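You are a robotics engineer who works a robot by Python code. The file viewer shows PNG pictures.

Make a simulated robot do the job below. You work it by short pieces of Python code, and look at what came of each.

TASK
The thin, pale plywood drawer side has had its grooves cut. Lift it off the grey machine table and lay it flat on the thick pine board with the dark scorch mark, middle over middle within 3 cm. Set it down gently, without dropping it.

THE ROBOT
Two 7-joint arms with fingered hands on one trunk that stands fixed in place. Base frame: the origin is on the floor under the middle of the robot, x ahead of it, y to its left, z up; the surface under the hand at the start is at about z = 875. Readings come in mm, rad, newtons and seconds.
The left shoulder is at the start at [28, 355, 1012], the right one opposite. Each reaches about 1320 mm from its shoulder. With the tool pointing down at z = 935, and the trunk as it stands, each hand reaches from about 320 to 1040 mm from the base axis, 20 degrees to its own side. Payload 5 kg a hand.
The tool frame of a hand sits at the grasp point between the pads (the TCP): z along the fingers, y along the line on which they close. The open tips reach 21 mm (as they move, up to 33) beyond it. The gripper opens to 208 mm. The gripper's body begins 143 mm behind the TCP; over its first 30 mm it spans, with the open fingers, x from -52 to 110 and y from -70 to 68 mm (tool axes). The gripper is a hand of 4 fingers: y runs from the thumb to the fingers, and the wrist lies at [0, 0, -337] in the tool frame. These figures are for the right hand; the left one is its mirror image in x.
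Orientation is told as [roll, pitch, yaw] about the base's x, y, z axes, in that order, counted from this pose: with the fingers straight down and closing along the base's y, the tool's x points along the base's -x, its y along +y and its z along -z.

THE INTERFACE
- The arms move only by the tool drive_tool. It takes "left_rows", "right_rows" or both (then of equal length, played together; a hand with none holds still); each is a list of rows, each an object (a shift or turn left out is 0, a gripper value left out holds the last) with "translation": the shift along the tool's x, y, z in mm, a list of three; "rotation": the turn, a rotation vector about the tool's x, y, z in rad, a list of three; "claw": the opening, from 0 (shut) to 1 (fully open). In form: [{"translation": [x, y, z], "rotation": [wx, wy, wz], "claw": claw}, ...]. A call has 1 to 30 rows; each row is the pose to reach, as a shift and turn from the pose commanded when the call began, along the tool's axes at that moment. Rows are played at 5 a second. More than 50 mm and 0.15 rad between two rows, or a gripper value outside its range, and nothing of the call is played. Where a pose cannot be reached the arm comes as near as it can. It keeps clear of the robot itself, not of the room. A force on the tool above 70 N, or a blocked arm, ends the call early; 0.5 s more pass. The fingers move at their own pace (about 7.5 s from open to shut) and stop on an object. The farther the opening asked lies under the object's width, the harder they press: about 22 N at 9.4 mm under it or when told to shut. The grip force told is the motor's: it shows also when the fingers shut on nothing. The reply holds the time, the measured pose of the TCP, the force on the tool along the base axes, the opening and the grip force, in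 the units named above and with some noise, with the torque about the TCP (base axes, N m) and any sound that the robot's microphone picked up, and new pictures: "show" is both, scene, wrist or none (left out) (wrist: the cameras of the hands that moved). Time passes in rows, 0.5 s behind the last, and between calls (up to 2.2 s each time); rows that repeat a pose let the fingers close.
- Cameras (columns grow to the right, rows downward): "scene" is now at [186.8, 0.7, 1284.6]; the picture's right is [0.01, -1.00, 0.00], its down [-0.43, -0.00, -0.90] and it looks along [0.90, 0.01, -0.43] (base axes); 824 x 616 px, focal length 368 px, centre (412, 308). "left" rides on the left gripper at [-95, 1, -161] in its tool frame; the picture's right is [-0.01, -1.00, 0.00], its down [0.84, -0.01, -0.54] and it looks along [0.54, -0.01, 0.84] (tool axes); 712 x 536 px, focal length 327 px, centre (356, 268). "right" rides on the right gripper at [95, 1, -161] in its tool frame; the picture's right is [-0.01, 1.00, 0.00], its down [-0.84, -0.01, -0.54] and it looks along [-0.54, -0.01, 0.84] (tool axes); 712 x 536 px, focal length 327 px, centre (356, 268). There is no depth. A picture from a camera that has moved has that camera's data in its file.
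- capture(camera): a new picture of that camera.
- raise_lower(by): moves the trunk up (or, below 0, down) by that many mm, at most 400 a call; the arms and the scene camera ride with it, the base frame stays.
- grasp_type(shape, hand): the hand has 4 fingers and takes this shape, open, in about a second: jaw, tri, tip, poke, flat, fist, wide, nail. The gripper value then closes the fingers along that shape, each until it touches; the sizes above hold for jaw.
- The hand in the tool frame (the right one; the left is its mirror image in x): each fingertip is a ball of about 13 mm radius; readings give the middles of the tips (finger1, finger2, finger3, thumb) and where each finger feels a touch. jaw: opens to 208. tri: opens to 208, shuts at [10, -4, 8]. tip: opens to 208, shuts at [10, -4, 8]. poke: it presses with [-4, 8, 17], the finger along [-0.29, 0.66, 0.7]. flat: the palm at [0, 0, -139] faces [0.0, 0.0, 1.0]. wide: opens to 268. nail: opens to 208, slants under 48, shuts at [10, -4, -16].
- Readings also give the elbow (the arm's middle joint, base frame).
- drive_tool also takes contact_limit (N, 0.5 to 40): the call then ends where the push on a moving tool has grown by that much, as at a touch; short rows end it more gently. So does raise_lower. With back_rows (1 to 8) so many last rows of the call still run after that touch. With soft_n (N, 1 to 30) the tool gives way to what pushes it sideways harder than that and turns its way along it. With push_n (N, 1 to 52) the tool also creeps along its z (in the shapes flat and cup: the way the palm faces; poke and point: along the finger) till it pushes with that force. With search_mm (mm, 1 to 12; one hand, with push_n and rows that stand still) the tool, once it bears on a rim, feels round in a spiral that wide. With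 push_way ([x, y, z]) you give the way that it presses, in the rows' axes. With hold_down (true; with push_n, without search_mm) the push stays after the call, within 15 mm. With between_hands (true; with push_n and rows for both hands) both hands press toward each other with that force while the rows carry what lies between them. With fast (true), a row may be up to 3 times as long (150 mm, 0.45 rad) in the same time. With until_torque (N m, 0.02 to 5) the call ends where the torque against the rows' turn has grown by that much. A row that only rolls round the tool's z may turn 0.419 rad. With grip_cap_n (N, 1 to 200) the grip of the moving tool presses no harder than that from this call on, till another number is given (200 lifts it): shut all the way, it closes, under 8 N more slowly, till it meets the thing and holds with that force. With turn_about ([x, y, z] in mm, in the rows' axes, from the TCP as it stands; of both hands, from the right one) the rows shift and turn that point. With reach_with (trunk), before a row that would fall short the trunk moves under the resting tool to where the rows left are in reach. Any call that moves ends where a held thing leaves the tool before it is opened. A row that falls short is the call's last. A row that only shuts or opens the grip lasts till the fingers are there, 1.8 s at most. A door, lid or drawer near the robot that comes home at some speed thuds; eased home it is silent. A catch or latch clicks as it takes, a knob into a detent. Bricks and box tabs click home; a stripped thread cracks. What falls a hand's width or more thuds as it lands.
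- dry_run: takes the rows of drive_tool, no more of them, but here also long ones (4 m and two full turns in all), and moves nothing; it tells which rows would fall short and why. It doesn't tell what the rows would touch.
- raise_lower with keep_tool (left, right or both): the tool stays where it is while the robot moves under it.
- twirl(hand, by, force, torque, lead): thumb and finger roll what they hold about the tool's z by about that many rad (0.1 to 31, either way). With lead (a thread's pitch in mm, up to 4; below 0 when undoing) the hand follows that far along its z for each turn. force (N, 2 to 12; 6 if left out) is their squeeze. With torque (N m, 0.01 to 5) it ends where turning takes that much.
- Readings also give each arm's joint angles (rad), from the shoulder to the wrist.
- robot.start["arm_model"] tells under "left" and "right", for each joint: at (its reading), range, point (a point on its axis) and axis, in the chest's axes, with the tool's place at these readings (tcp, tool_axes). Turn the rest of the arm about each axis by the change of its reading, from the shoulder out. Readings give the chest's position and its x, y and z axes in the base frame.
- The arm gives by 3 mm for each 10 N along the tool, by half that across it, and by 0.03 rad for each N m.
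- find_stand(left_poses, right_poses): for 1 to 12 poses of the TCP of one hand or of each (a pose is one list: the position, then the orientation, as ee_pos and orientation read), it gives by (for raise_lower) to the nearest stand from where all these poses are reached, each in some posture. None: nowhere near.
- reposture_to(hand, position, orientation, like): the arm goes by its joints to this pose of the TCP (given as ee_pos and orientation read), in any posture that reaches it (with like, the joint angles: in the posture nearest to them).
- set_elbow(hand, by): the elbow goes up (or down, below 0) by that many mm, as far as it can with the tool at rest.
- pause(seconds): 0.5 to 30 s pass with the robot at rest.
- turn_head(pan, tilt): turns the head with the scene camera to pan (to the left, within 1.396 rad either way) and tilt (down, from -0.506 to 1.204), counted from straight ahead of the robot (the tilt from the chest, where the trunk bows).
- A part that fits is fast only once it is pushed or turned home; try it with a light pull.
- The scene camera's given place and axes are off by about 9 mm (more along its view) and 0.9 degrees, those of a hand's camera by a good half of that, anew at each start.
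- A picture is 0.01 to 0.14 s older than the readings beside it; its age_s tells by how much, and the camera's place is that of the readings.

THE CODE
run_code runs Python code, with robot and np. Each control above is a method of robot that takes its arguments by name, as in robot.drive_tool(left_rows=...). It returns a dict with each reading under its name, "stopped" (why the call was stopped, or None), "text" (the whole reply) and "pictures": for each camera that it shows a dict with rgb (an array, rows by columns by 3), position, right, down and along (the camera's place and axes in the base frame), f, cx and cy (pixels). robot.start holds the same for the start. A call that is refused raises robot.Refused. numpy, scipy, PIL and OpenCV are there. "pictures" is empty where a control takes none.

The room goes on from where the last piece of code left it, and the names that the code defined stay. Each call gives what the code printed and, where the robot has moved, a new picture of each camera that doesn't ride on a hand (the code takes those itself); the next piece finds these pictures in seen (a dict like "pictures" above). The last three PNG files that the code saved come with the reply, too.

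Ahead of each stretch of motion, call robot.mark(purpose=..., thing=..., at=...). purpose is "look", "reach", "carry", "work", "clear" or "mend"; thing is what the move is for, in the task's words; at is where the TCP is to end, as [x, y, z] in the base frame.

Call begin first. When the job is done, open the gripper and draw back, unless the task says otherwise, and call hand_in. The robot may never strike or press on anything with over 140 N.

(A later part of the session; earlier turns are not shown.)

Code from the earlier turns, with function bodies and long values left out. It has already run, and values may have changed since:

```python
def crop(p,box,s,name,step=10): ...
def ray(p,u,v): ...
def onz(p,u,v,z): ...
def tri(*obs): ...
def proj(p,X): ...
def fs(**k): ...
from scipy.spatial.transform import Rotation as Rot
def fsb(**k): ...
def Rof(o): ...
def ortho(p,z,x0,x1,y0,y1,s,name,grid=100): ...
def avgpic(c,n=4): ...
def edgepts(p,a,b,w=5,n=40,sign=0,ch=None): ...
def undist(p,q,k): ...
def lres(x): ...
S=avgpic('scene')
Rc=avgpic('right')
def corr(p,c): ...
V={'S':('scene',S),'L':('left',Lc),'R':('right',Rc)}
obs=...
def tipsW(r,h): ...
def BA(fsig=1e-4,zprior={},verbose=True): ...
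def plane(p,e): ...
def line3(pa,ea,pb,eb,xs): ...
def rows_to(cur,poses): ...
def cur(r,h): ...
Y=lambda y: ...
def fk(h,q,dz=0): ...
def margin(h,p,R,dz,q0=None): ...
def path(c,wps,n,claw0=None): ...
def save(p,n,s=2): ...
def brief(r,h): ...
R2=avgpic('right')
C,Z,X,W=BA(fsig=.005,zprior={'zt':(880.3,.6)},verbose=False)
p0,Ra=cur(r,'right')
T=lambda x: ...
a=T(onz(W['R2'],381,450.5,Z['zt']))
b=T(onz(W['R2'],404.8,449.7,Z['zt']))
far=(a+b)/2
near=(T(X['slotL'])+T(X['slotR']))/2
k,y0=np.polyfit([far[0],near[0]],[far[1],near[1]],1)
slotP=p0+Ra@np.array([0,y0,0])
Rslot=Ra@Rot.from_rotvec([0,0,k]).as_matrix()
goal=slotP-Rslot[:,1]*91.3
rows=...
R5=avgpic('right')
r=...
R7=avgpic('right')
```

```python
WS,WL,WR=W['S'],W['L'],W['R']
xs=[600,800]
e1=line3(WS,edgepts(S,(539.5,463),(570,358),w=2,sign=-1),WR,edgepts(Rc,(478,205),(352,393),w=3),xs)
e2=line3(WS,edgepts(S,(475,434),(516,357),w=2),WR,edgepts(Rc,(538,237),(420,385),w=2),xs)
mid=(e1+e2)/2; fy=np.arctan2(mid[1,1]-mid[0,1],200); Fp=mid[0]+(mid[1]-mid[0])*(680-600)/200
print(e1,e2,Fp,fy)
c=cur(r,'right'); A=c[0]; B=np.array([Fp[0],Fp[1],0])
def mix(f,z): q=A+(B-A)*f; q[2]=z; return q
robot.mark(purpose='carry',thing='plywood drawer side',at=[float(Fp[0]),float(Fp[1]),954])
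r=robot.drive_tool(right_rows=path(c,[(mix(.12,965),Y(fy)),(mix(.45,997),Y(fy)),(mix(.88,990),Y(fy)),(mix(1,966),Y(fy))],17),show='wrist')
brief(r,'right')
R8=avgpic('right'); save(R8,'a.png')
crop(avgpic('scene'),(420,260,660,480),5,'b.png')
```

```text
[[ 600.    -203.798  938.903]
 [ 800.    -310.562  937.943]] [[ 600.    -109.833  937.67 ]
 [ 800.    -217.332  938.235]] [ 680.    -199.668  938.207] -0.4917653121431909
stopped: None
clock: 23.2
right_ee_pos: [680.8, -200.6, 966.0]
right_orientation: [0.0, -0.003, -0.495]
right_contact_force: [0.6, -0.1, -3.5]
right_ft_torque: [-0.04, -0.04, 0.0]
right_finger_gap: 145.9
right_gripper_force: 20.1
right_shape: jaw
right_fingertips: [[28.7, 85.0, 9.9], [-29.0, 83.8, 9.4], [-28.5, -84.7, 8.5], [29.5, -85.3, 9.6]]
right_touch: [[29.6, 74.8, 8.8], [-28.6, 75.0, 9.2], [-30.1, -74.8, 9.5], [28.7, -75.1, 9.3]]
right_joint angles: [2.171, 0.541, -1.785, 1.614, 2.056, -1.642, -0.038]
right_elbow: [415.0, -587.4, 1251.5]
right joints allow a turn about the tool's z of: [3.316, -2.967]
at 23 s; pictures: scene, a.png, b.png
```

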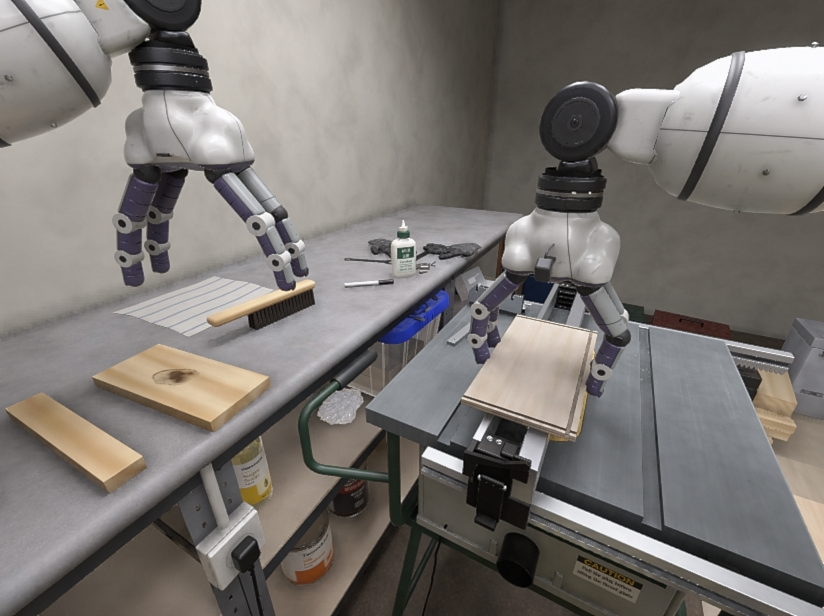

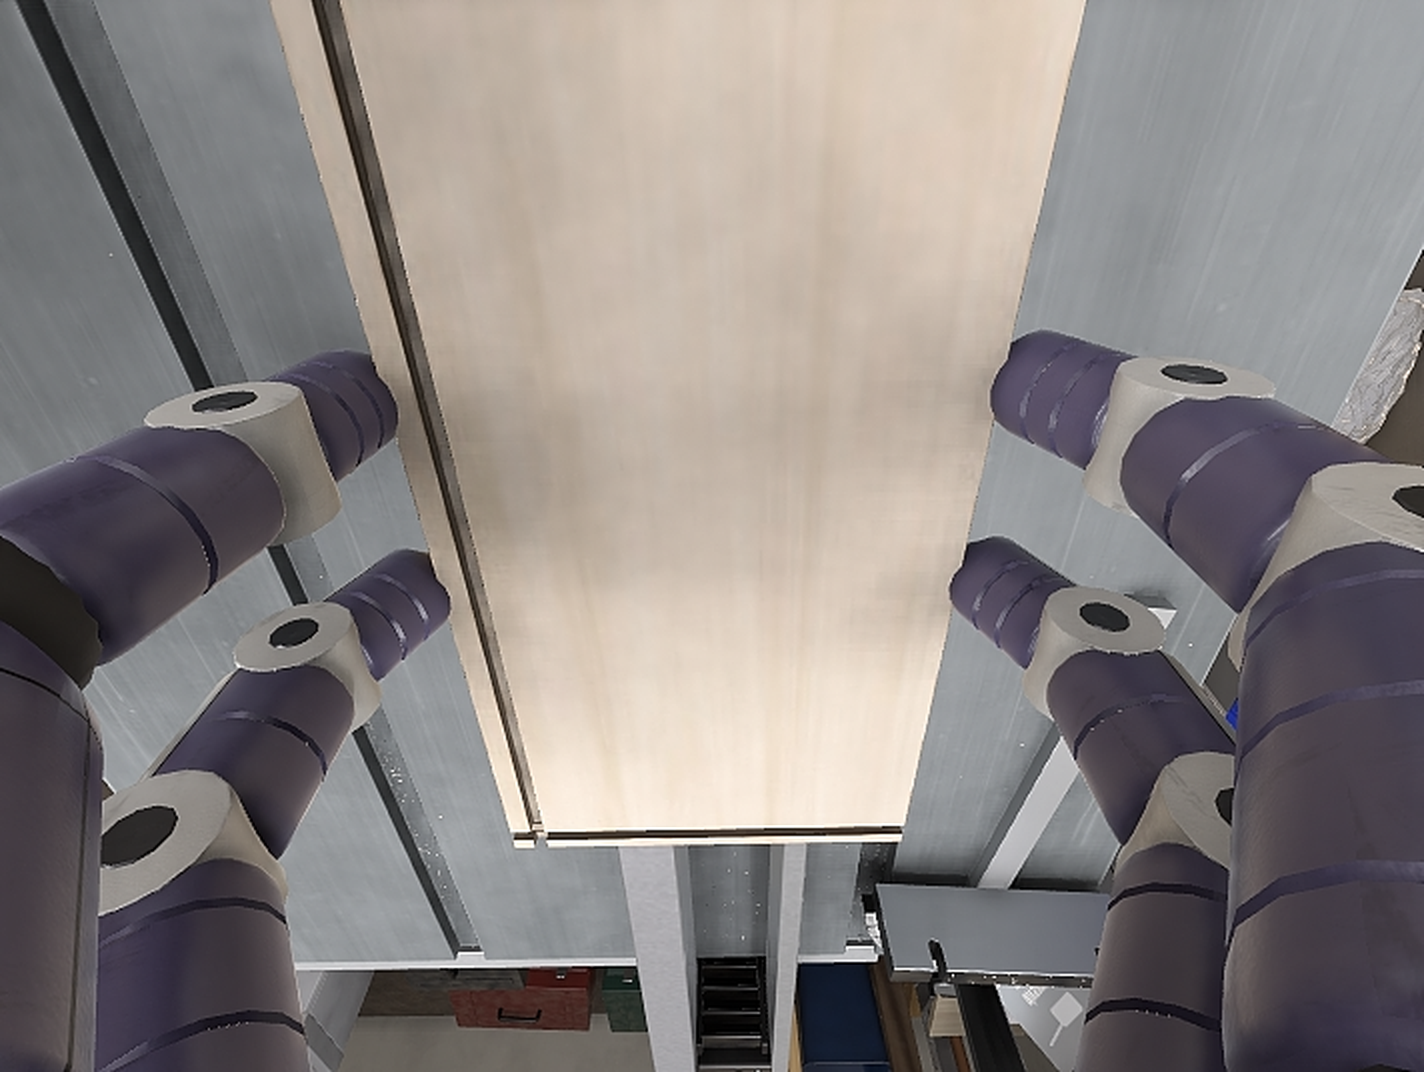

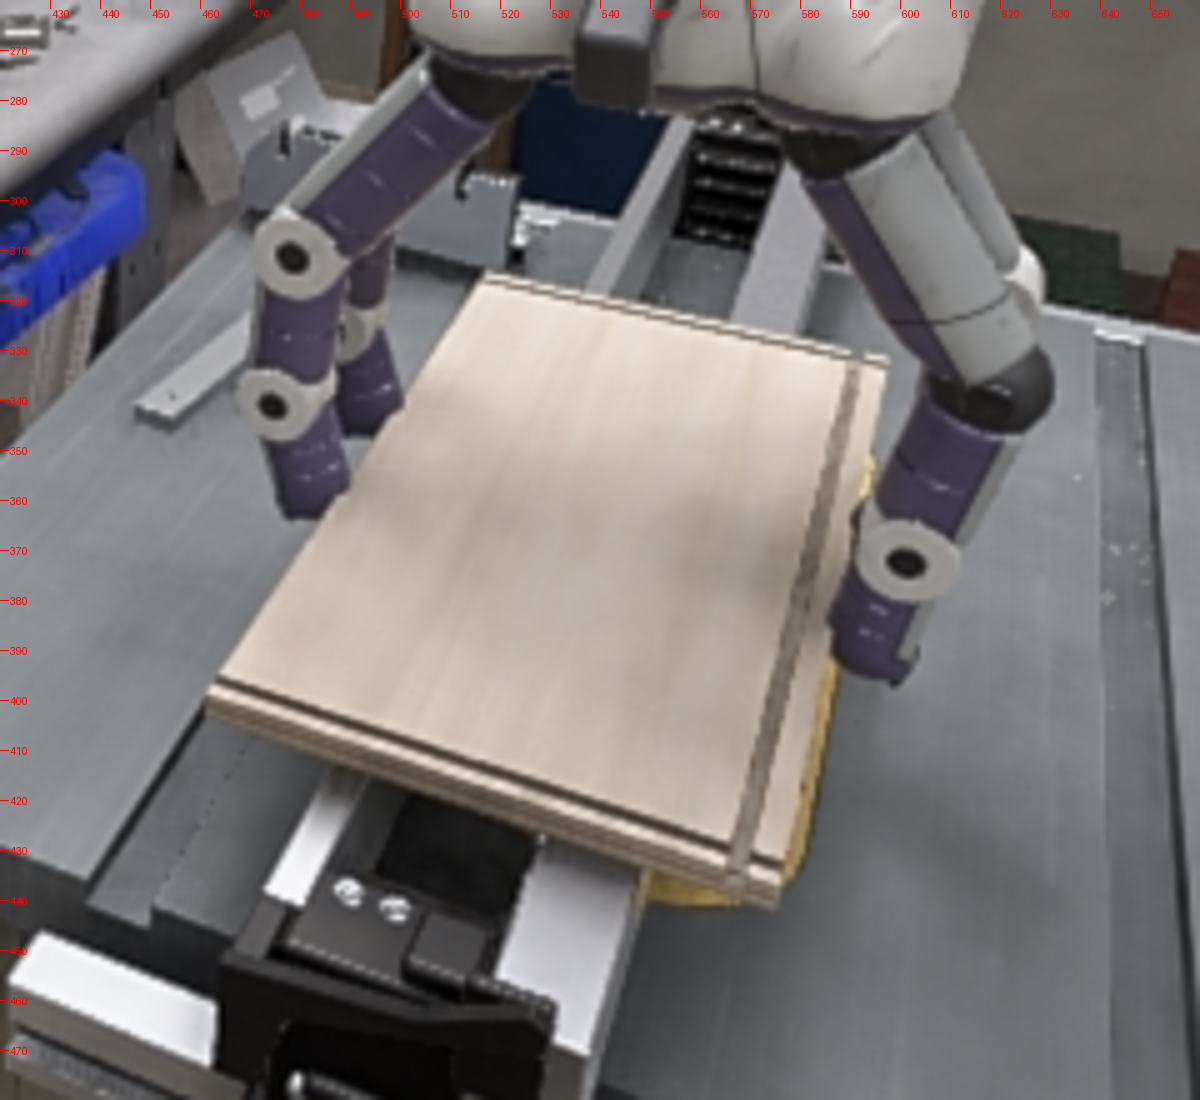

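```python
r=robot.drive_tool(right_rows=[{'translation':[0,0,z]} for z in(2.5,5,7.5,9.5,11,12.2,13.4,14.6,15.8,17,18)],contact_limit=4,show='wrist')
brief(r,'right')
def ft(h,n=12):
    rs=[robot.capture(camera=h) for _ in range(n)]
    if h+'_contact_force' not in rs[0]: return list(rs[0].keys())
    return np.mean([q[h+'_contact_force'] for q in rs],0),np.mean([q[h+'_ft_torque'] for q in rs],0)
print(ft('right'))
R9=avgpic('right'); save(R9,'a.png')
crop(avgpic('scene'),(420,260,660,480),5,'b.png')
```

```text
stopped: stopped in row 8 (right hand): the force on the tool changed by as much as was asked; the commanded pose now lies on the row's line, as far along as the tool got
clock: 25.2
right_ee_pos: [680.4, -199.6, 955.5]
right_orientation: [0.003, 0.0, -0.492]
right_contact_force: [0.1, 0.5, -2.4]
right_ft_torque: [0.02, 0.05, 0.01]
right_finger_gap: 145.7
right_gripper_force: 20.1
right_shape: jaw
right_fingertips: [[28.7, 85.0, 9.9], [-29.0, 83.8, 9.4], [-28.5, -84.7, 8.5], [29.5, -85.3, 9.6]]
right_touch: [[30.0, 74.9, 8.9], [-29.3, 75.3, 8.9], [-30.5, -75.3, 9.0], [29.2, -75.0, 9.3]]
right_joint angles: [2.171, 0.543, -1.801, 1.625, 2.058, -1.623, -0.04]
right_elbow: [415.4, -591.3, 1251.7]
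right joints allow a turn about the tool's z of: [3.316, -2.967]
stopped in row 8 (right hand): the force on the tool changed by as much as was asked; the commanded pose now lies on the row's line, as far along as the tool got
['stopped', 'text', 'taken', 'pictures']
at 25 s; pictures: scene, a.png, b.png
```

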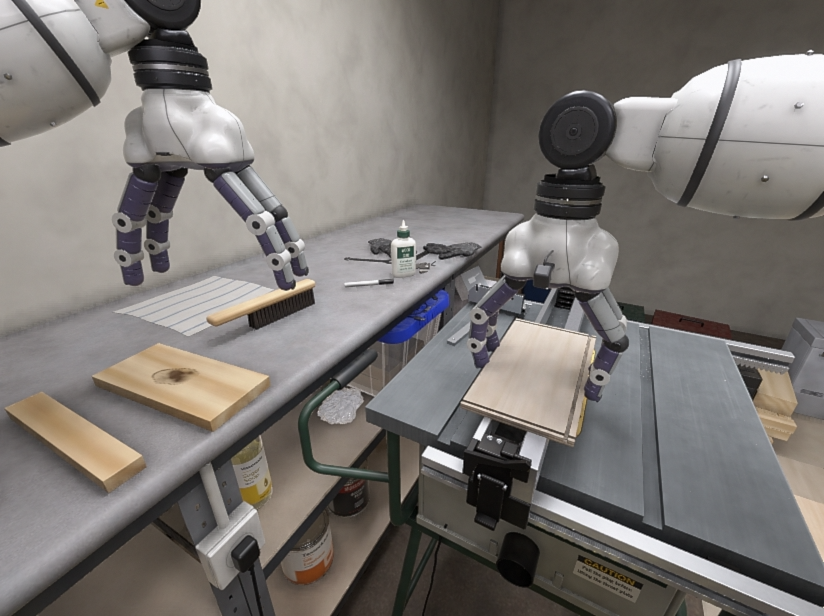

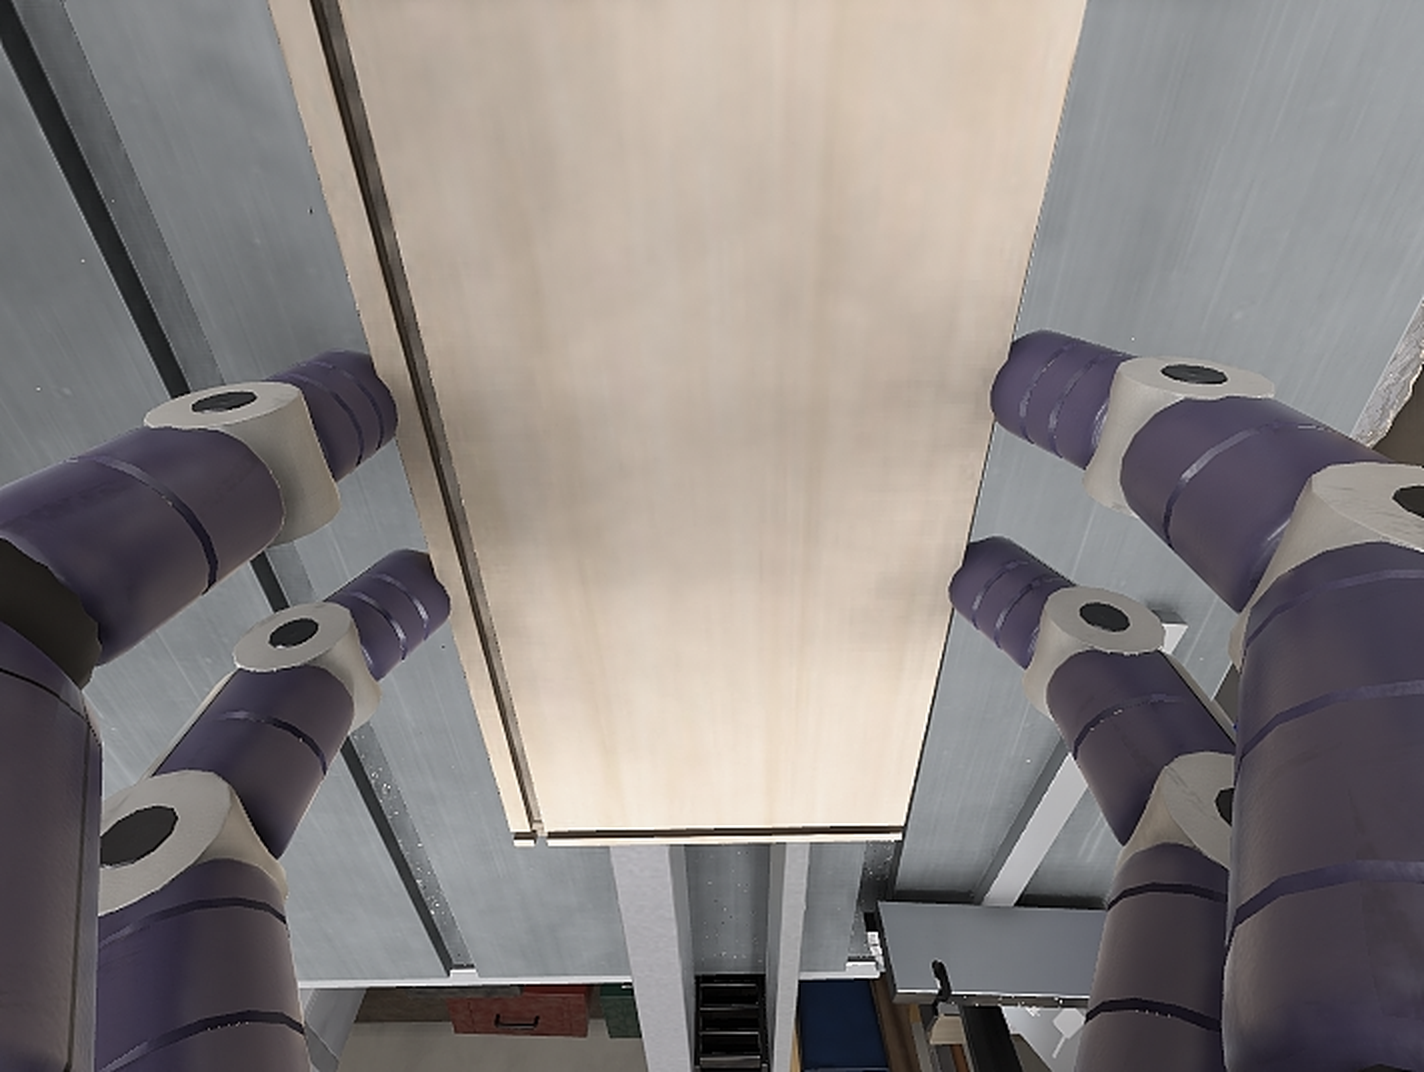

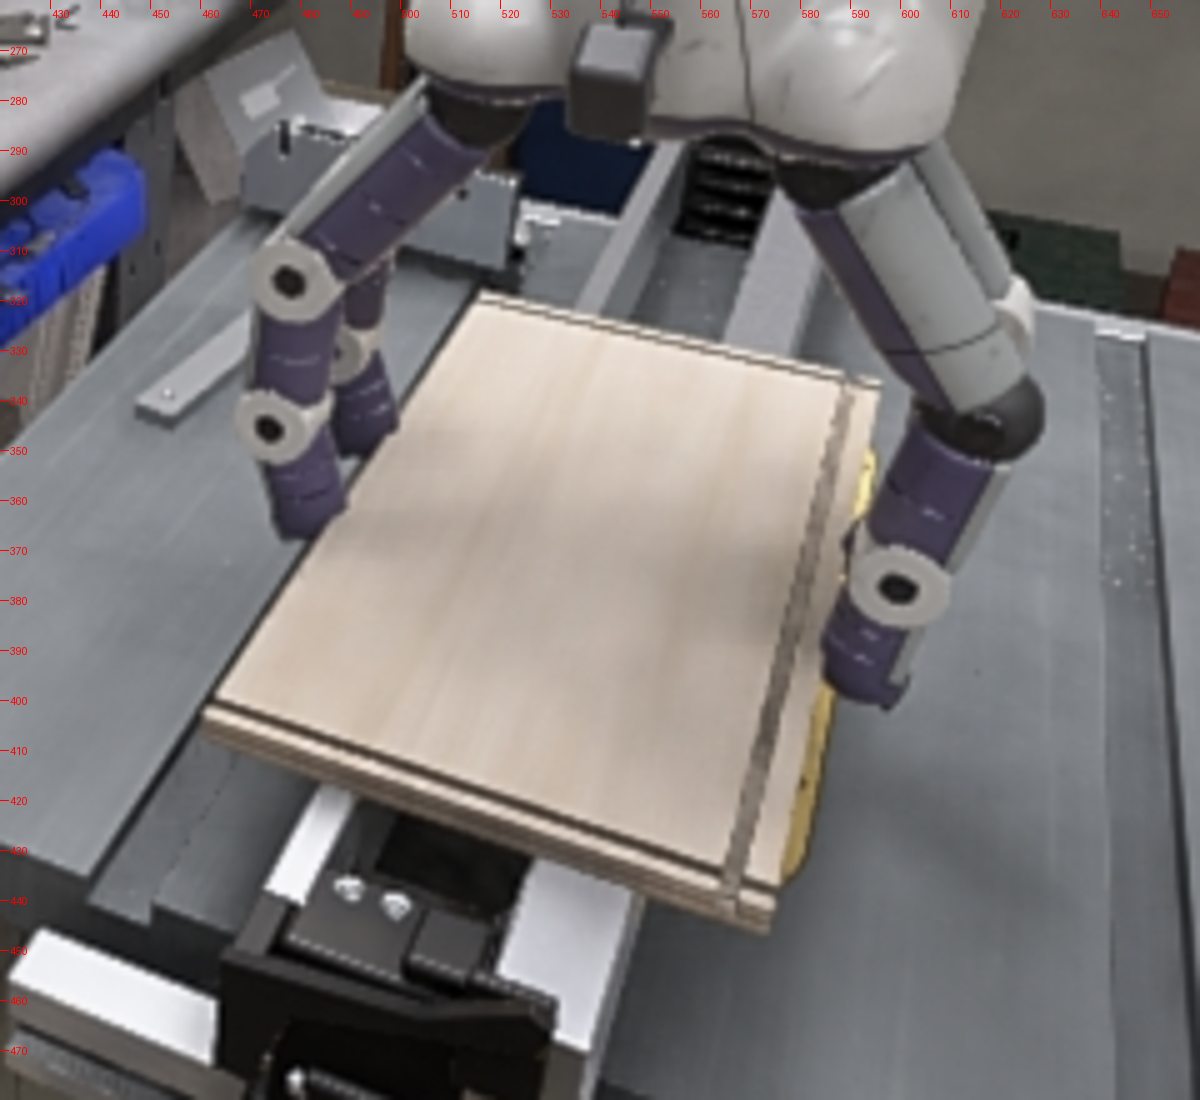

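```python
r=robot.drive_tool(right_rows=[{'translation':[0,0,z]} for z in(1.3,2.6)])
brief(r,'right')
p0,Ra=cur(r,'right'); print('tool F',Ra.T@np.array(r['right_contact_force']),'tool T',Ra.T@np.array(r['right_ft_torque']))
```

```text
stopped: None
clock: 25.8
right_ee_pos: [680.4, -199.6, 955.1]
right_orientation: [0.003, 0.0, -0.492]
right_contact_force: [0.4, -0.5, 4.1]
right_ft_torque: [-0.04, 0.13, 0.06]
right_finger_gap: 145.6
right_gripper_force: 19.4
right_shape: jaw
right_fingertips: [[28.7, 85.0, 9.9], [-29.0, 83.8, 9.4], [-28.5, -84.7, 8.5], [29.5, -85.3, 9.6]]
right_touch: [[29.9, 74.9, 9.4], [-28.1, 75.1, 9.2], [-30.4, -75.1, 9.1], [29.0, -74.6, 9.3]]
right_joint angles: [2.171, 0.543, -1.801, 1.625, 2.056, -1.623, -0.038]
right_elbow: [413.8, -587.4, 1250.4]
right joints allow a turn about the tool's z of: [3.316, -2.967]
tool F [-0.589 -0.239 -4.101] tool T [ 0.097  0.096 -0.06 ]
at 26 s; pictures: scene
```

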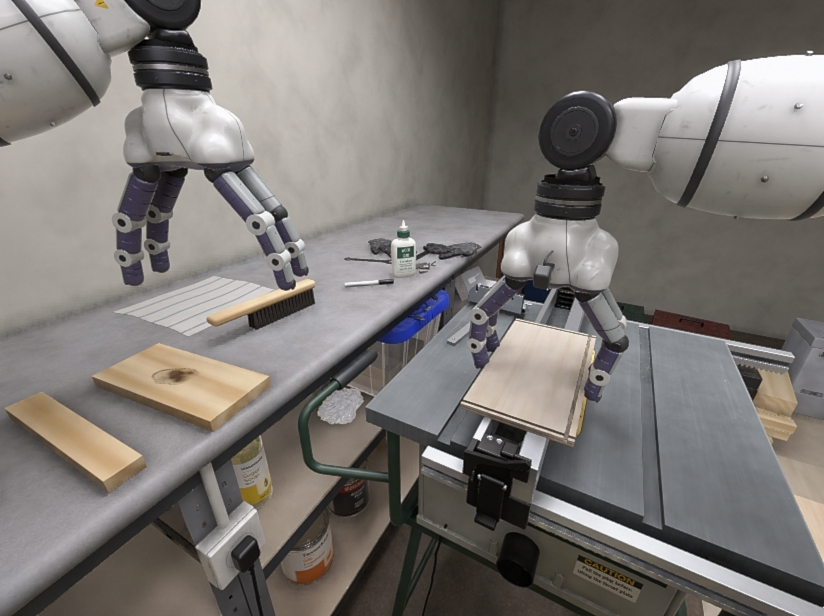

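```python
W9=corr(R9,C['right'])
xs=[600,680,800,950]
L9={'RR_out':((306.5,428),(325,530)),'RR_in':((335.8,428),(343,530)),'LR_in':((392.2,428),(385,530)),'LR_out':((404,428),(394.5,530))}
LR={'RR_out':((478,205),(352,393),3),'RR_in':((505,205),(325,462),3),'LR_in':((536,227),(420,376),2),'LR_out':((538,237),(420,385),2)}
for k in L9:
    e9=edgepts(R9,*L9[k],w=2.5); ec=edgepts(Rc,*LR[k][:2],w=LR[k][2])
    l=line3(W9,e9,WR,ec,xs); print(k,l[:,2].round(1),np.array([(Ra.T@(q-p0))[1] for q in l]).round(1))
crop(R9,(290,410,420,536),8,'a.png')
crop(avgpic('scene'),(450,400,560,500),10,'b.png')
crop(Rc,(290,430,370,500),14,'c.png')
```

```text
RR_out [936.8 937.4 938.3 939.4] [-40.6 -41.  -41.5 -42.2]
RR_in [939.5 939.6 939.7 939.8] [-17.2 -17.1 -17.1 -17. ]
LR_in [934.7 935.1 935.7 936.4] [33.  32.7 32.4 31.9]
LR_out [936.5 936.5 936.6 936.7] [42.  42.  42.1 42.1]
at 26 s; pictures: a.png, b.png, c.png
```

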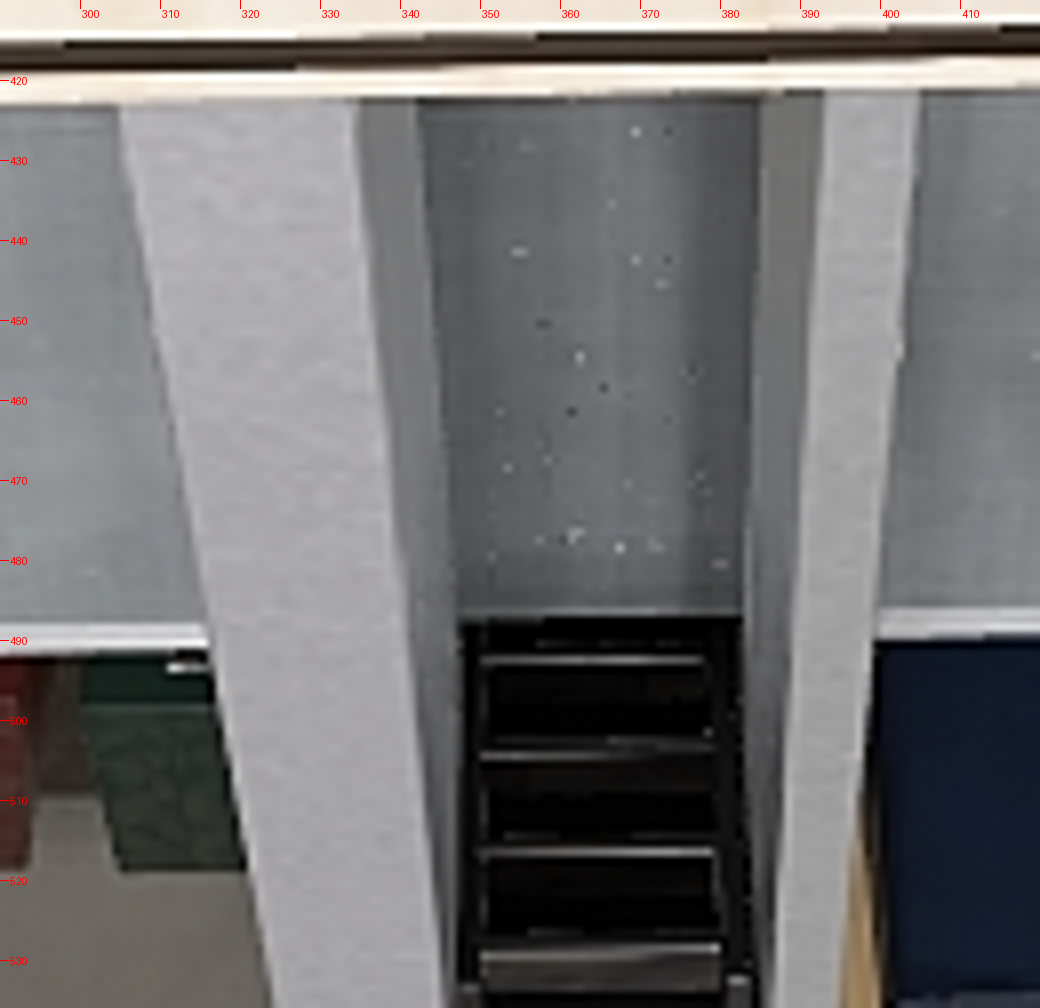

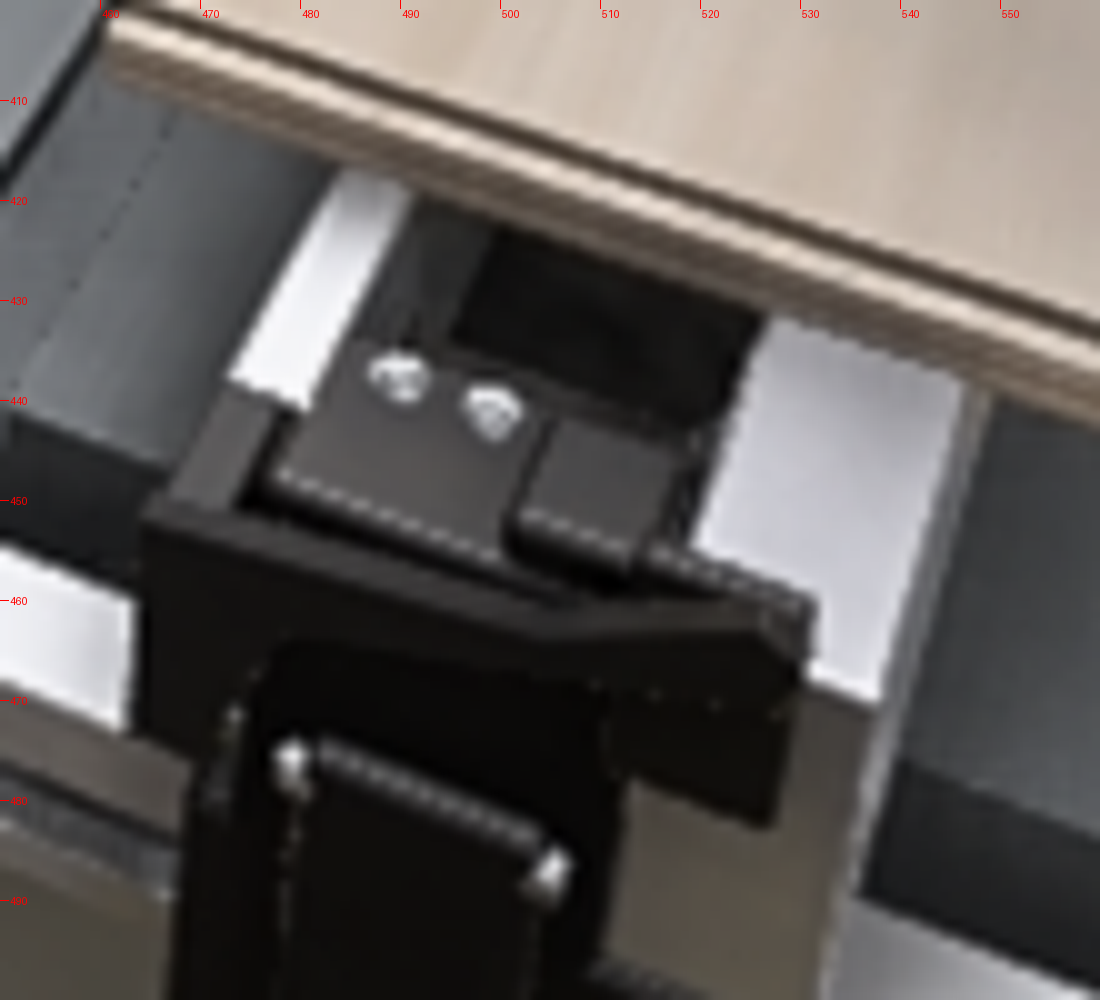

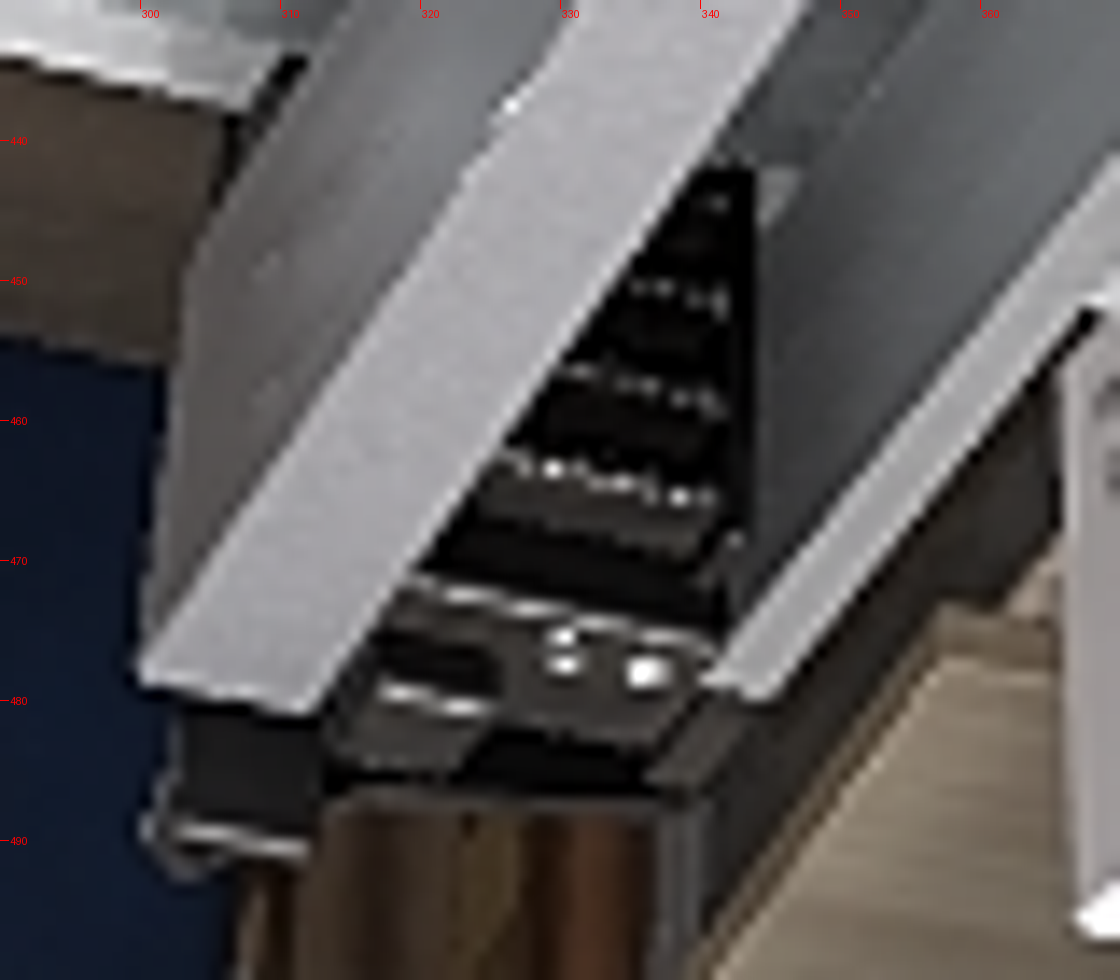

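```python
r=robot.drive_tool(right_rows=[{'rotation':[a,0,0]} for a in(.012,.026,.04,.05,.06,.07,.08,.09)],turn_about=[0,-17,15],until_torque=.18)
brief(r,'right')
p0,Ra=cur(r,'right'); print('tool F',Ra.T@np.array(r['right_contact_force']),'tool T',Ra.T@np.array(r['right_ft_torque']))
crop(avgpic('scene'),(420,260,660,480),5,'b.png')
```

```text
stopped: stopped in row 7 (right hand): the torque grew by the amount asked; the commanded pose is now the measured one
clock: 27.5
right_ee_pos: [682.0, -198.6, 953.3]
right_orientation: [-0.047, -0.001, -0.493]
right_contact_force: [0.9, -0.7, -0.6]
right_ft_torque: [0.01, 0.0, -0.05]
right_finger_gap: 145.9
right_gripper_force: 19.8
right_shape: jaw
right_fingertips: [[28.7, 85.0, 9.9], [-29.0, 83.8, 9.4], [-28.5, -84.7, 8.5], [29.5, -85.3, 9.6]]
right_touch: [[30.6, 75.3, 9.1], [-29.8, 73.7, 8.5], [-28.9, -75.6, 8.6], [28.7, -74.9, 9.3]]
right_joint angles: [2.169, 0.508, -1.808, 1.593, 2.059, -1.665, -0.04]
right_elbow: [422.5, -572.6, 1253.5]
right joints allow a turn about the tool's z of: [3.316, -2.967]
stopped in row 7 (right hand): the torque grew by the amount asked; the commanded pose is now the measured one
tool F [-1.124 -0.162  0.609] tool T [-0.009  0.007  0.05 ]
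at 27 s; pictures: scene, b.png
```

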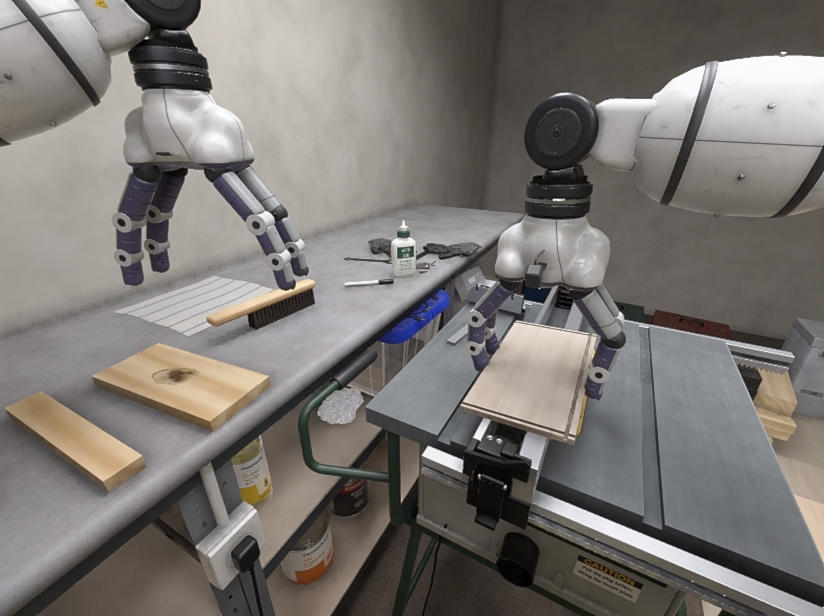

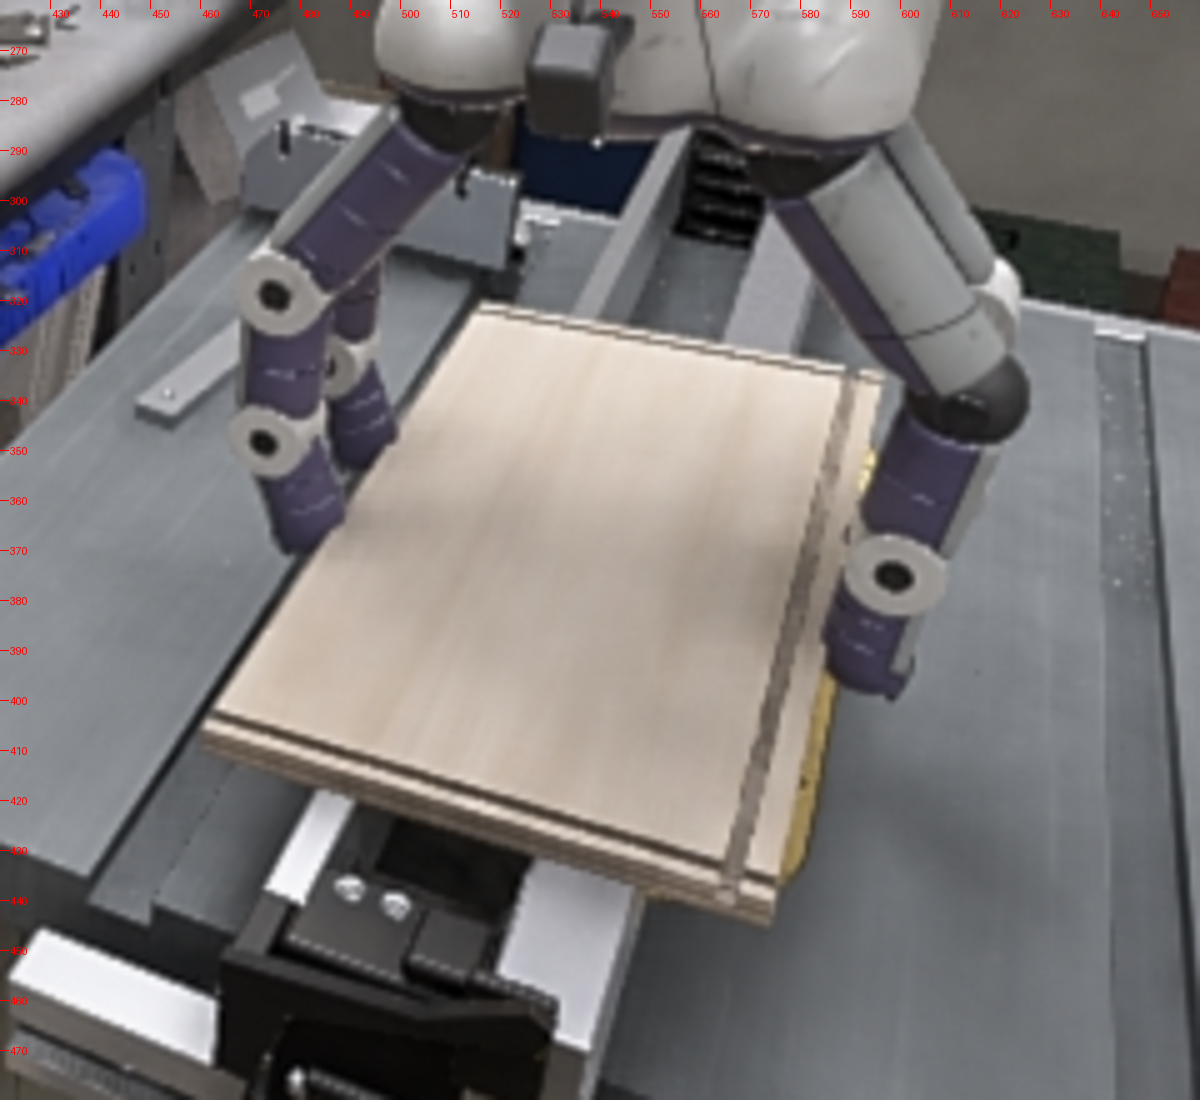

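```python
def onplane(p,u,v,pt,n):
    o,d=ray(p,u,v); return o+d*((pt-o)@n)/(d@n)
for nm,q in dict(dist=(472.6,348.4),dist_out=(465.7,348),mid=(474.8,319),mid_out=(467,319),thd=(598.8,375.2),thd_out=(608.7,376),thm_out=(625.5,340)).items():
    print(nm,Ra.T@(onplane(WS,*q,p0+Ra[:,0]*(29 if nm=='thm_out' else 43),Ra[:,0])-p0))
pine=np.array([X[k] for k in('pineFL','pineFR','pineNR','pineNL')]); Pc=pine.mean(0)
u=(pine[0]-pine[1]+pine[3]-pine[2]); u[2]=0; u/=np.linalg.norm(u); n=np.array([u[1],-u[0],0]); py=np.arctan2(u[1],u[0]); print(Pc,py)
UN=lambda x:np.array([(x-Pc)@u,(x-Pc)@n,x[2]]).round(1)
for z in(968,976):
    print([UN(onz(WL,*q,z)) for q in((230.5,89),(234,98),(248,107),(262,112.3),(269,108),(290,58),(310,14),(260,2))])
print('strip',UN(X['st1']),UN(X['st2']))
print([UN(onplane(WS,*q,Pc+u*58,u)) for q in((209,316),(215,326.5),(240,305.5))])
```

```text
dist [ 43.     96.855 -25.09 ]
dist_out [ 43.    108.757 -22.885]
mid [ 43.     94.885 -78.829]
mid_out [ 43.    107.796 -76.248]
thd [ 43.    -88.912 -28.096]
thd_out [  43.    -100.942  -30.354]
thm_out [  29.    -111.934  -82.652]
[657.579 377.39  937.55 ] 1.1816178140185754
[array([ 73.8, 122.9, 968. ]), array([ 70.3, 117.5, 968. ]), array([ 58.8, 114.8, 968. ]), array([ 47.5, 114.8, 968. ]), array([ 42.9, 119.8, 968. ]), array([ 35.1, 158.4, 968. ]), array([ 28.1, 188.6, 968. ]), array([ 62.5, 183.3, 968. ])]
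[array([ 71.5, 124.2, 976. ]), array([ 68.1, 119. , 976. ]), array([ 56.9, 116.4, 976. ]), array([ 46. , 116.3, 976. ]), array([ 41.5, 121.2, 976. ]), array([ 33.9, 158.7, 976. ]), array([ 27.1, 188.2, 976. ]), array([ 60.5, 182.9, 976. ])]
strip [ 155.2 -108.4  937.9] [-104.4 -130.7  938. ]
[array([ 58. , 115.9, 980.9]), array([ 58. , 122.4, 955.4]), array([ 58. , 188.1, 971.6])]
at 27 s; pictures: none, as the robot has not moved
```

```python
Gp,GR=cur(r,'right')
Lg=Gp+GR@np.array([10,0,1.5]); LgR=GR@Rot.from_rotvec([.004,0,0]).as_matrix()
robot.mark(purpose='clear',thing='plywood drawer side',at=[560,-560,1040])
r=robot.drive_tool(right_rows=[{'claw':.79}])
print(r['stopped'],r['right_finger_gap'],r.get('right_touch'),r['right_contact_force'])
cR=cur(r,'right');cL=cur(r,'left')
rr=path(cR,[(Gp-GR[:,2]*42,GR,.82),([640,-300,1030],Y(-.49),.85),([560,-560,1040],Y(-.49),.85)],15,.79)
ll=path(cL,[([690,0,1040],Y(-.42),.88),(Lg-LgR[:,2]*44,LgR,.83)],19,1.0)
rr+=rr[-1:]*4
sep=[np.linalg.norm((cR[0]+cR[1]@a['translation']-cL[0]-cL[1]@b['translation'])[:2]) for a,b in zip(rr,ll)]; print(np.round(sep))
d=robot.dry_run(left_rows=ll,right_rows=rr)['text']; print(d)
if d.startswith('every') and min(sep)>300 and not r.get('right_touch'):
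    robot.mark(purpose='reach',thing='plywood drawer side',at=[float(v) for v in Lg])
    r=robot.drive_tool(left_rows=ll,right_rows=rr)
    print(r['text'])
L1=avgpic('left'); save(L1,'a.png'); S2=avgpic('scene')
crop(S2,(420,260,660,480),5,'b.png')
```

```text
None 163.0 None [-0.2, 0.1, 0.1]
[504. 492. 476. 465. 473. 490. 497. 502. 505. 505. 501. 493. 480. 462. 438. 416. 399. 389. 385.]
every row is in reach
left fingertips at the last pose, as now bent (base frame): [[755.0, -104.0, 981.0], [704.0, -76.0, 981.0], [594.0, -282.0, 994.0], [645.0, -310.0, 994.0]]
right fingertips at the last pose, as now bent (base frame): [[580.0, -462.0, 1033.0], [631.0, -490.0, 1033.0], [541.0, -657.0, 1031.0], [490.0, -630.0, 1032.0]]
Traceback (most recent call last):
  File "code29", line 15, in <module>
    r=robot.drive_tool(left_rows=ll,right_rows=rr)
Refused: row 6 steps farther than a row can; nothing moved
at 29 s; pictures: scene
```

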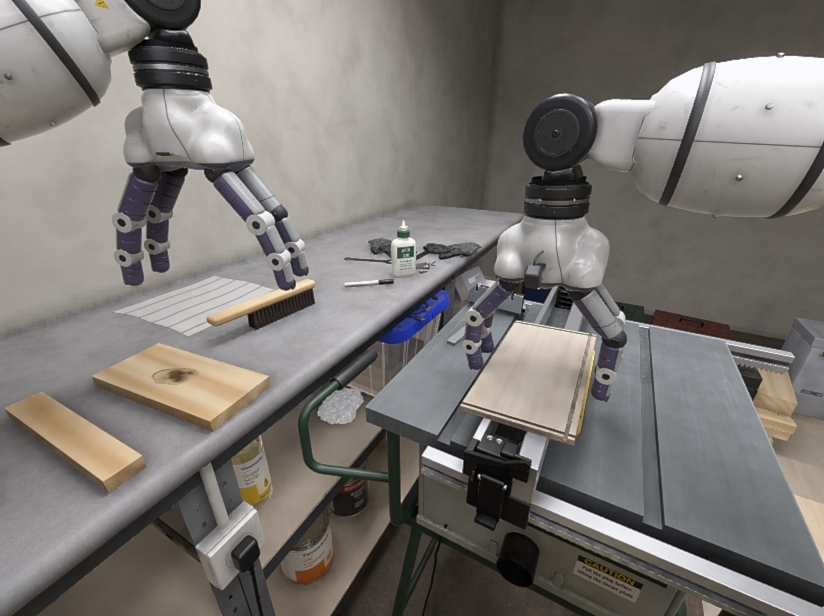

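```python
def maxstep(rows):
    t=np.array([[0,0,0]]+[q['translation'] for q in rows]); w=np.array([[0,0,0]]+[q['rotation'] for q in rows])
    return np.linalg.norm(np.diff(t,axis=0),axis=1).max(),np.linalg.norm(np.diff(w,axis=0),axis=1).max()
rr=path(cR,[(Gp-GR[:,2]*42,GR,.82),([640,-300,1030],Y(-.49),.85),([560,-560,1040],Y(-.49),.85)],18,.79)
ll=path(cL,[([690,0,1040],Y(-.42),.88),(Lg-LgR[:,2]*44,LgR,.83)],20,1.0)
rr+=rr[-1:]*2
print(maxstep(rr),maxstep(ll)); print(np.array([cR[0]+cR[1]@a['translation'] for a in rr[:8]]).round(0))
sep=[np.linalg.norm((cR[0]+cR[1]@a['translation']-cL[0]-cL[1]@b['translation'])[:2]) for a,b in zip(rr,ll)]
d=robot.dry_run(left_rows=ll,right_rows=rr)['text']; print(d[:30],min(sep))
if d.startswith('every') and min(sep)>300:
    robot.mark(purpose='reach',thing='plywood drawer side',at=[float(v) for v in Lg])
    r=robot.drive_tool(left_rows=ll,right_rows=rr)
    print(r['text'])
L1=avgpic('left'); save(L1,'a.png'); S2=avgpic('scene')
crop(S2,(420,260,660,480),5,'b.png')
```

```text
(np.float64(43.1242480600971), np.float64(0.01674605332411442)) (np.float64(40.092673486396684), np.float64(0.04318049016776315))
[[ 682. -199.  957.]
 [ 682. -198.  968.]
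 [ 683. -197.  985.]
 [ 683. -198.  999.]
 [ 676. -212. 1010.]
 [ 663. -242. 1021.]
 [ 647. -282. 1028.]
 [ 634. -317. 1031.]]
every row is in reach
left fin 385.3705943084648
clock: 33.0
left_ee_pos: [675.8, -192.3, 995.3]
left_orientation: [-0.053, 0.001, -0.489]
left_contact_force: [-0.1, -0.4, -0.3]
left_ft_torque: [-0.02, -0.03, -0.02]
left_finger_gap: 170.7
left_gripper_force: 0.1
left_shape: jaw
left_fingertips: [[-28.8, 99.3, 7.8], [28.5, 99.1, 8.0], [29.0, -99.2, 9.4], [-28.8, -99.3, 7.6]]
left_joint angles: [2.105, -0.173, -1.66, 0.958, -1.019, 1.682, -0.908]
left_elbow: [461.7, 232.5, 1247.8]
right_ee_pos: [560.0, -559.6, 1040.7]
right_orientation: [0.001, -0.004, -0.49]
right_contact_force: [-0.2, -0.7, 0.2]
right_ft_torque: [-0.05, -0.06, 0.04]
right_finger_gap: 175.6
right_gripper_force: 0.0
right_shape: jaw
right_fingertips: [[28.7, 101.3, 9.1], [-28.6, 100.6, 9.3], [-28.5, -100.7, 9.7], [29.9, -101.1, 8.5]]
right_joint angles: [2.374, 1.141, -1.791, 1.775, 1.993, -1.974, -0.394]
right_elbow: [207.9, -802.2, 1177.7]
left joints allow a turn about the tool's z of: [2.094, -2.269]
right joints allow a turn about the tool's z of: [3.491, -2.618]
trunk travel left (down, up): [-390.0, 231.0]
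chest position: [7.7, -0.1, 1011.7]
chest axes: [[0.9996, 0.0001, -0.0299], [-0.0001, 1.0, -0.0002], [0.0299, 0.0002, 0.9996]]
head pan, tilt: [0.007, 0.447]
at 33 s; pictures: scene, a.png, b.png
```

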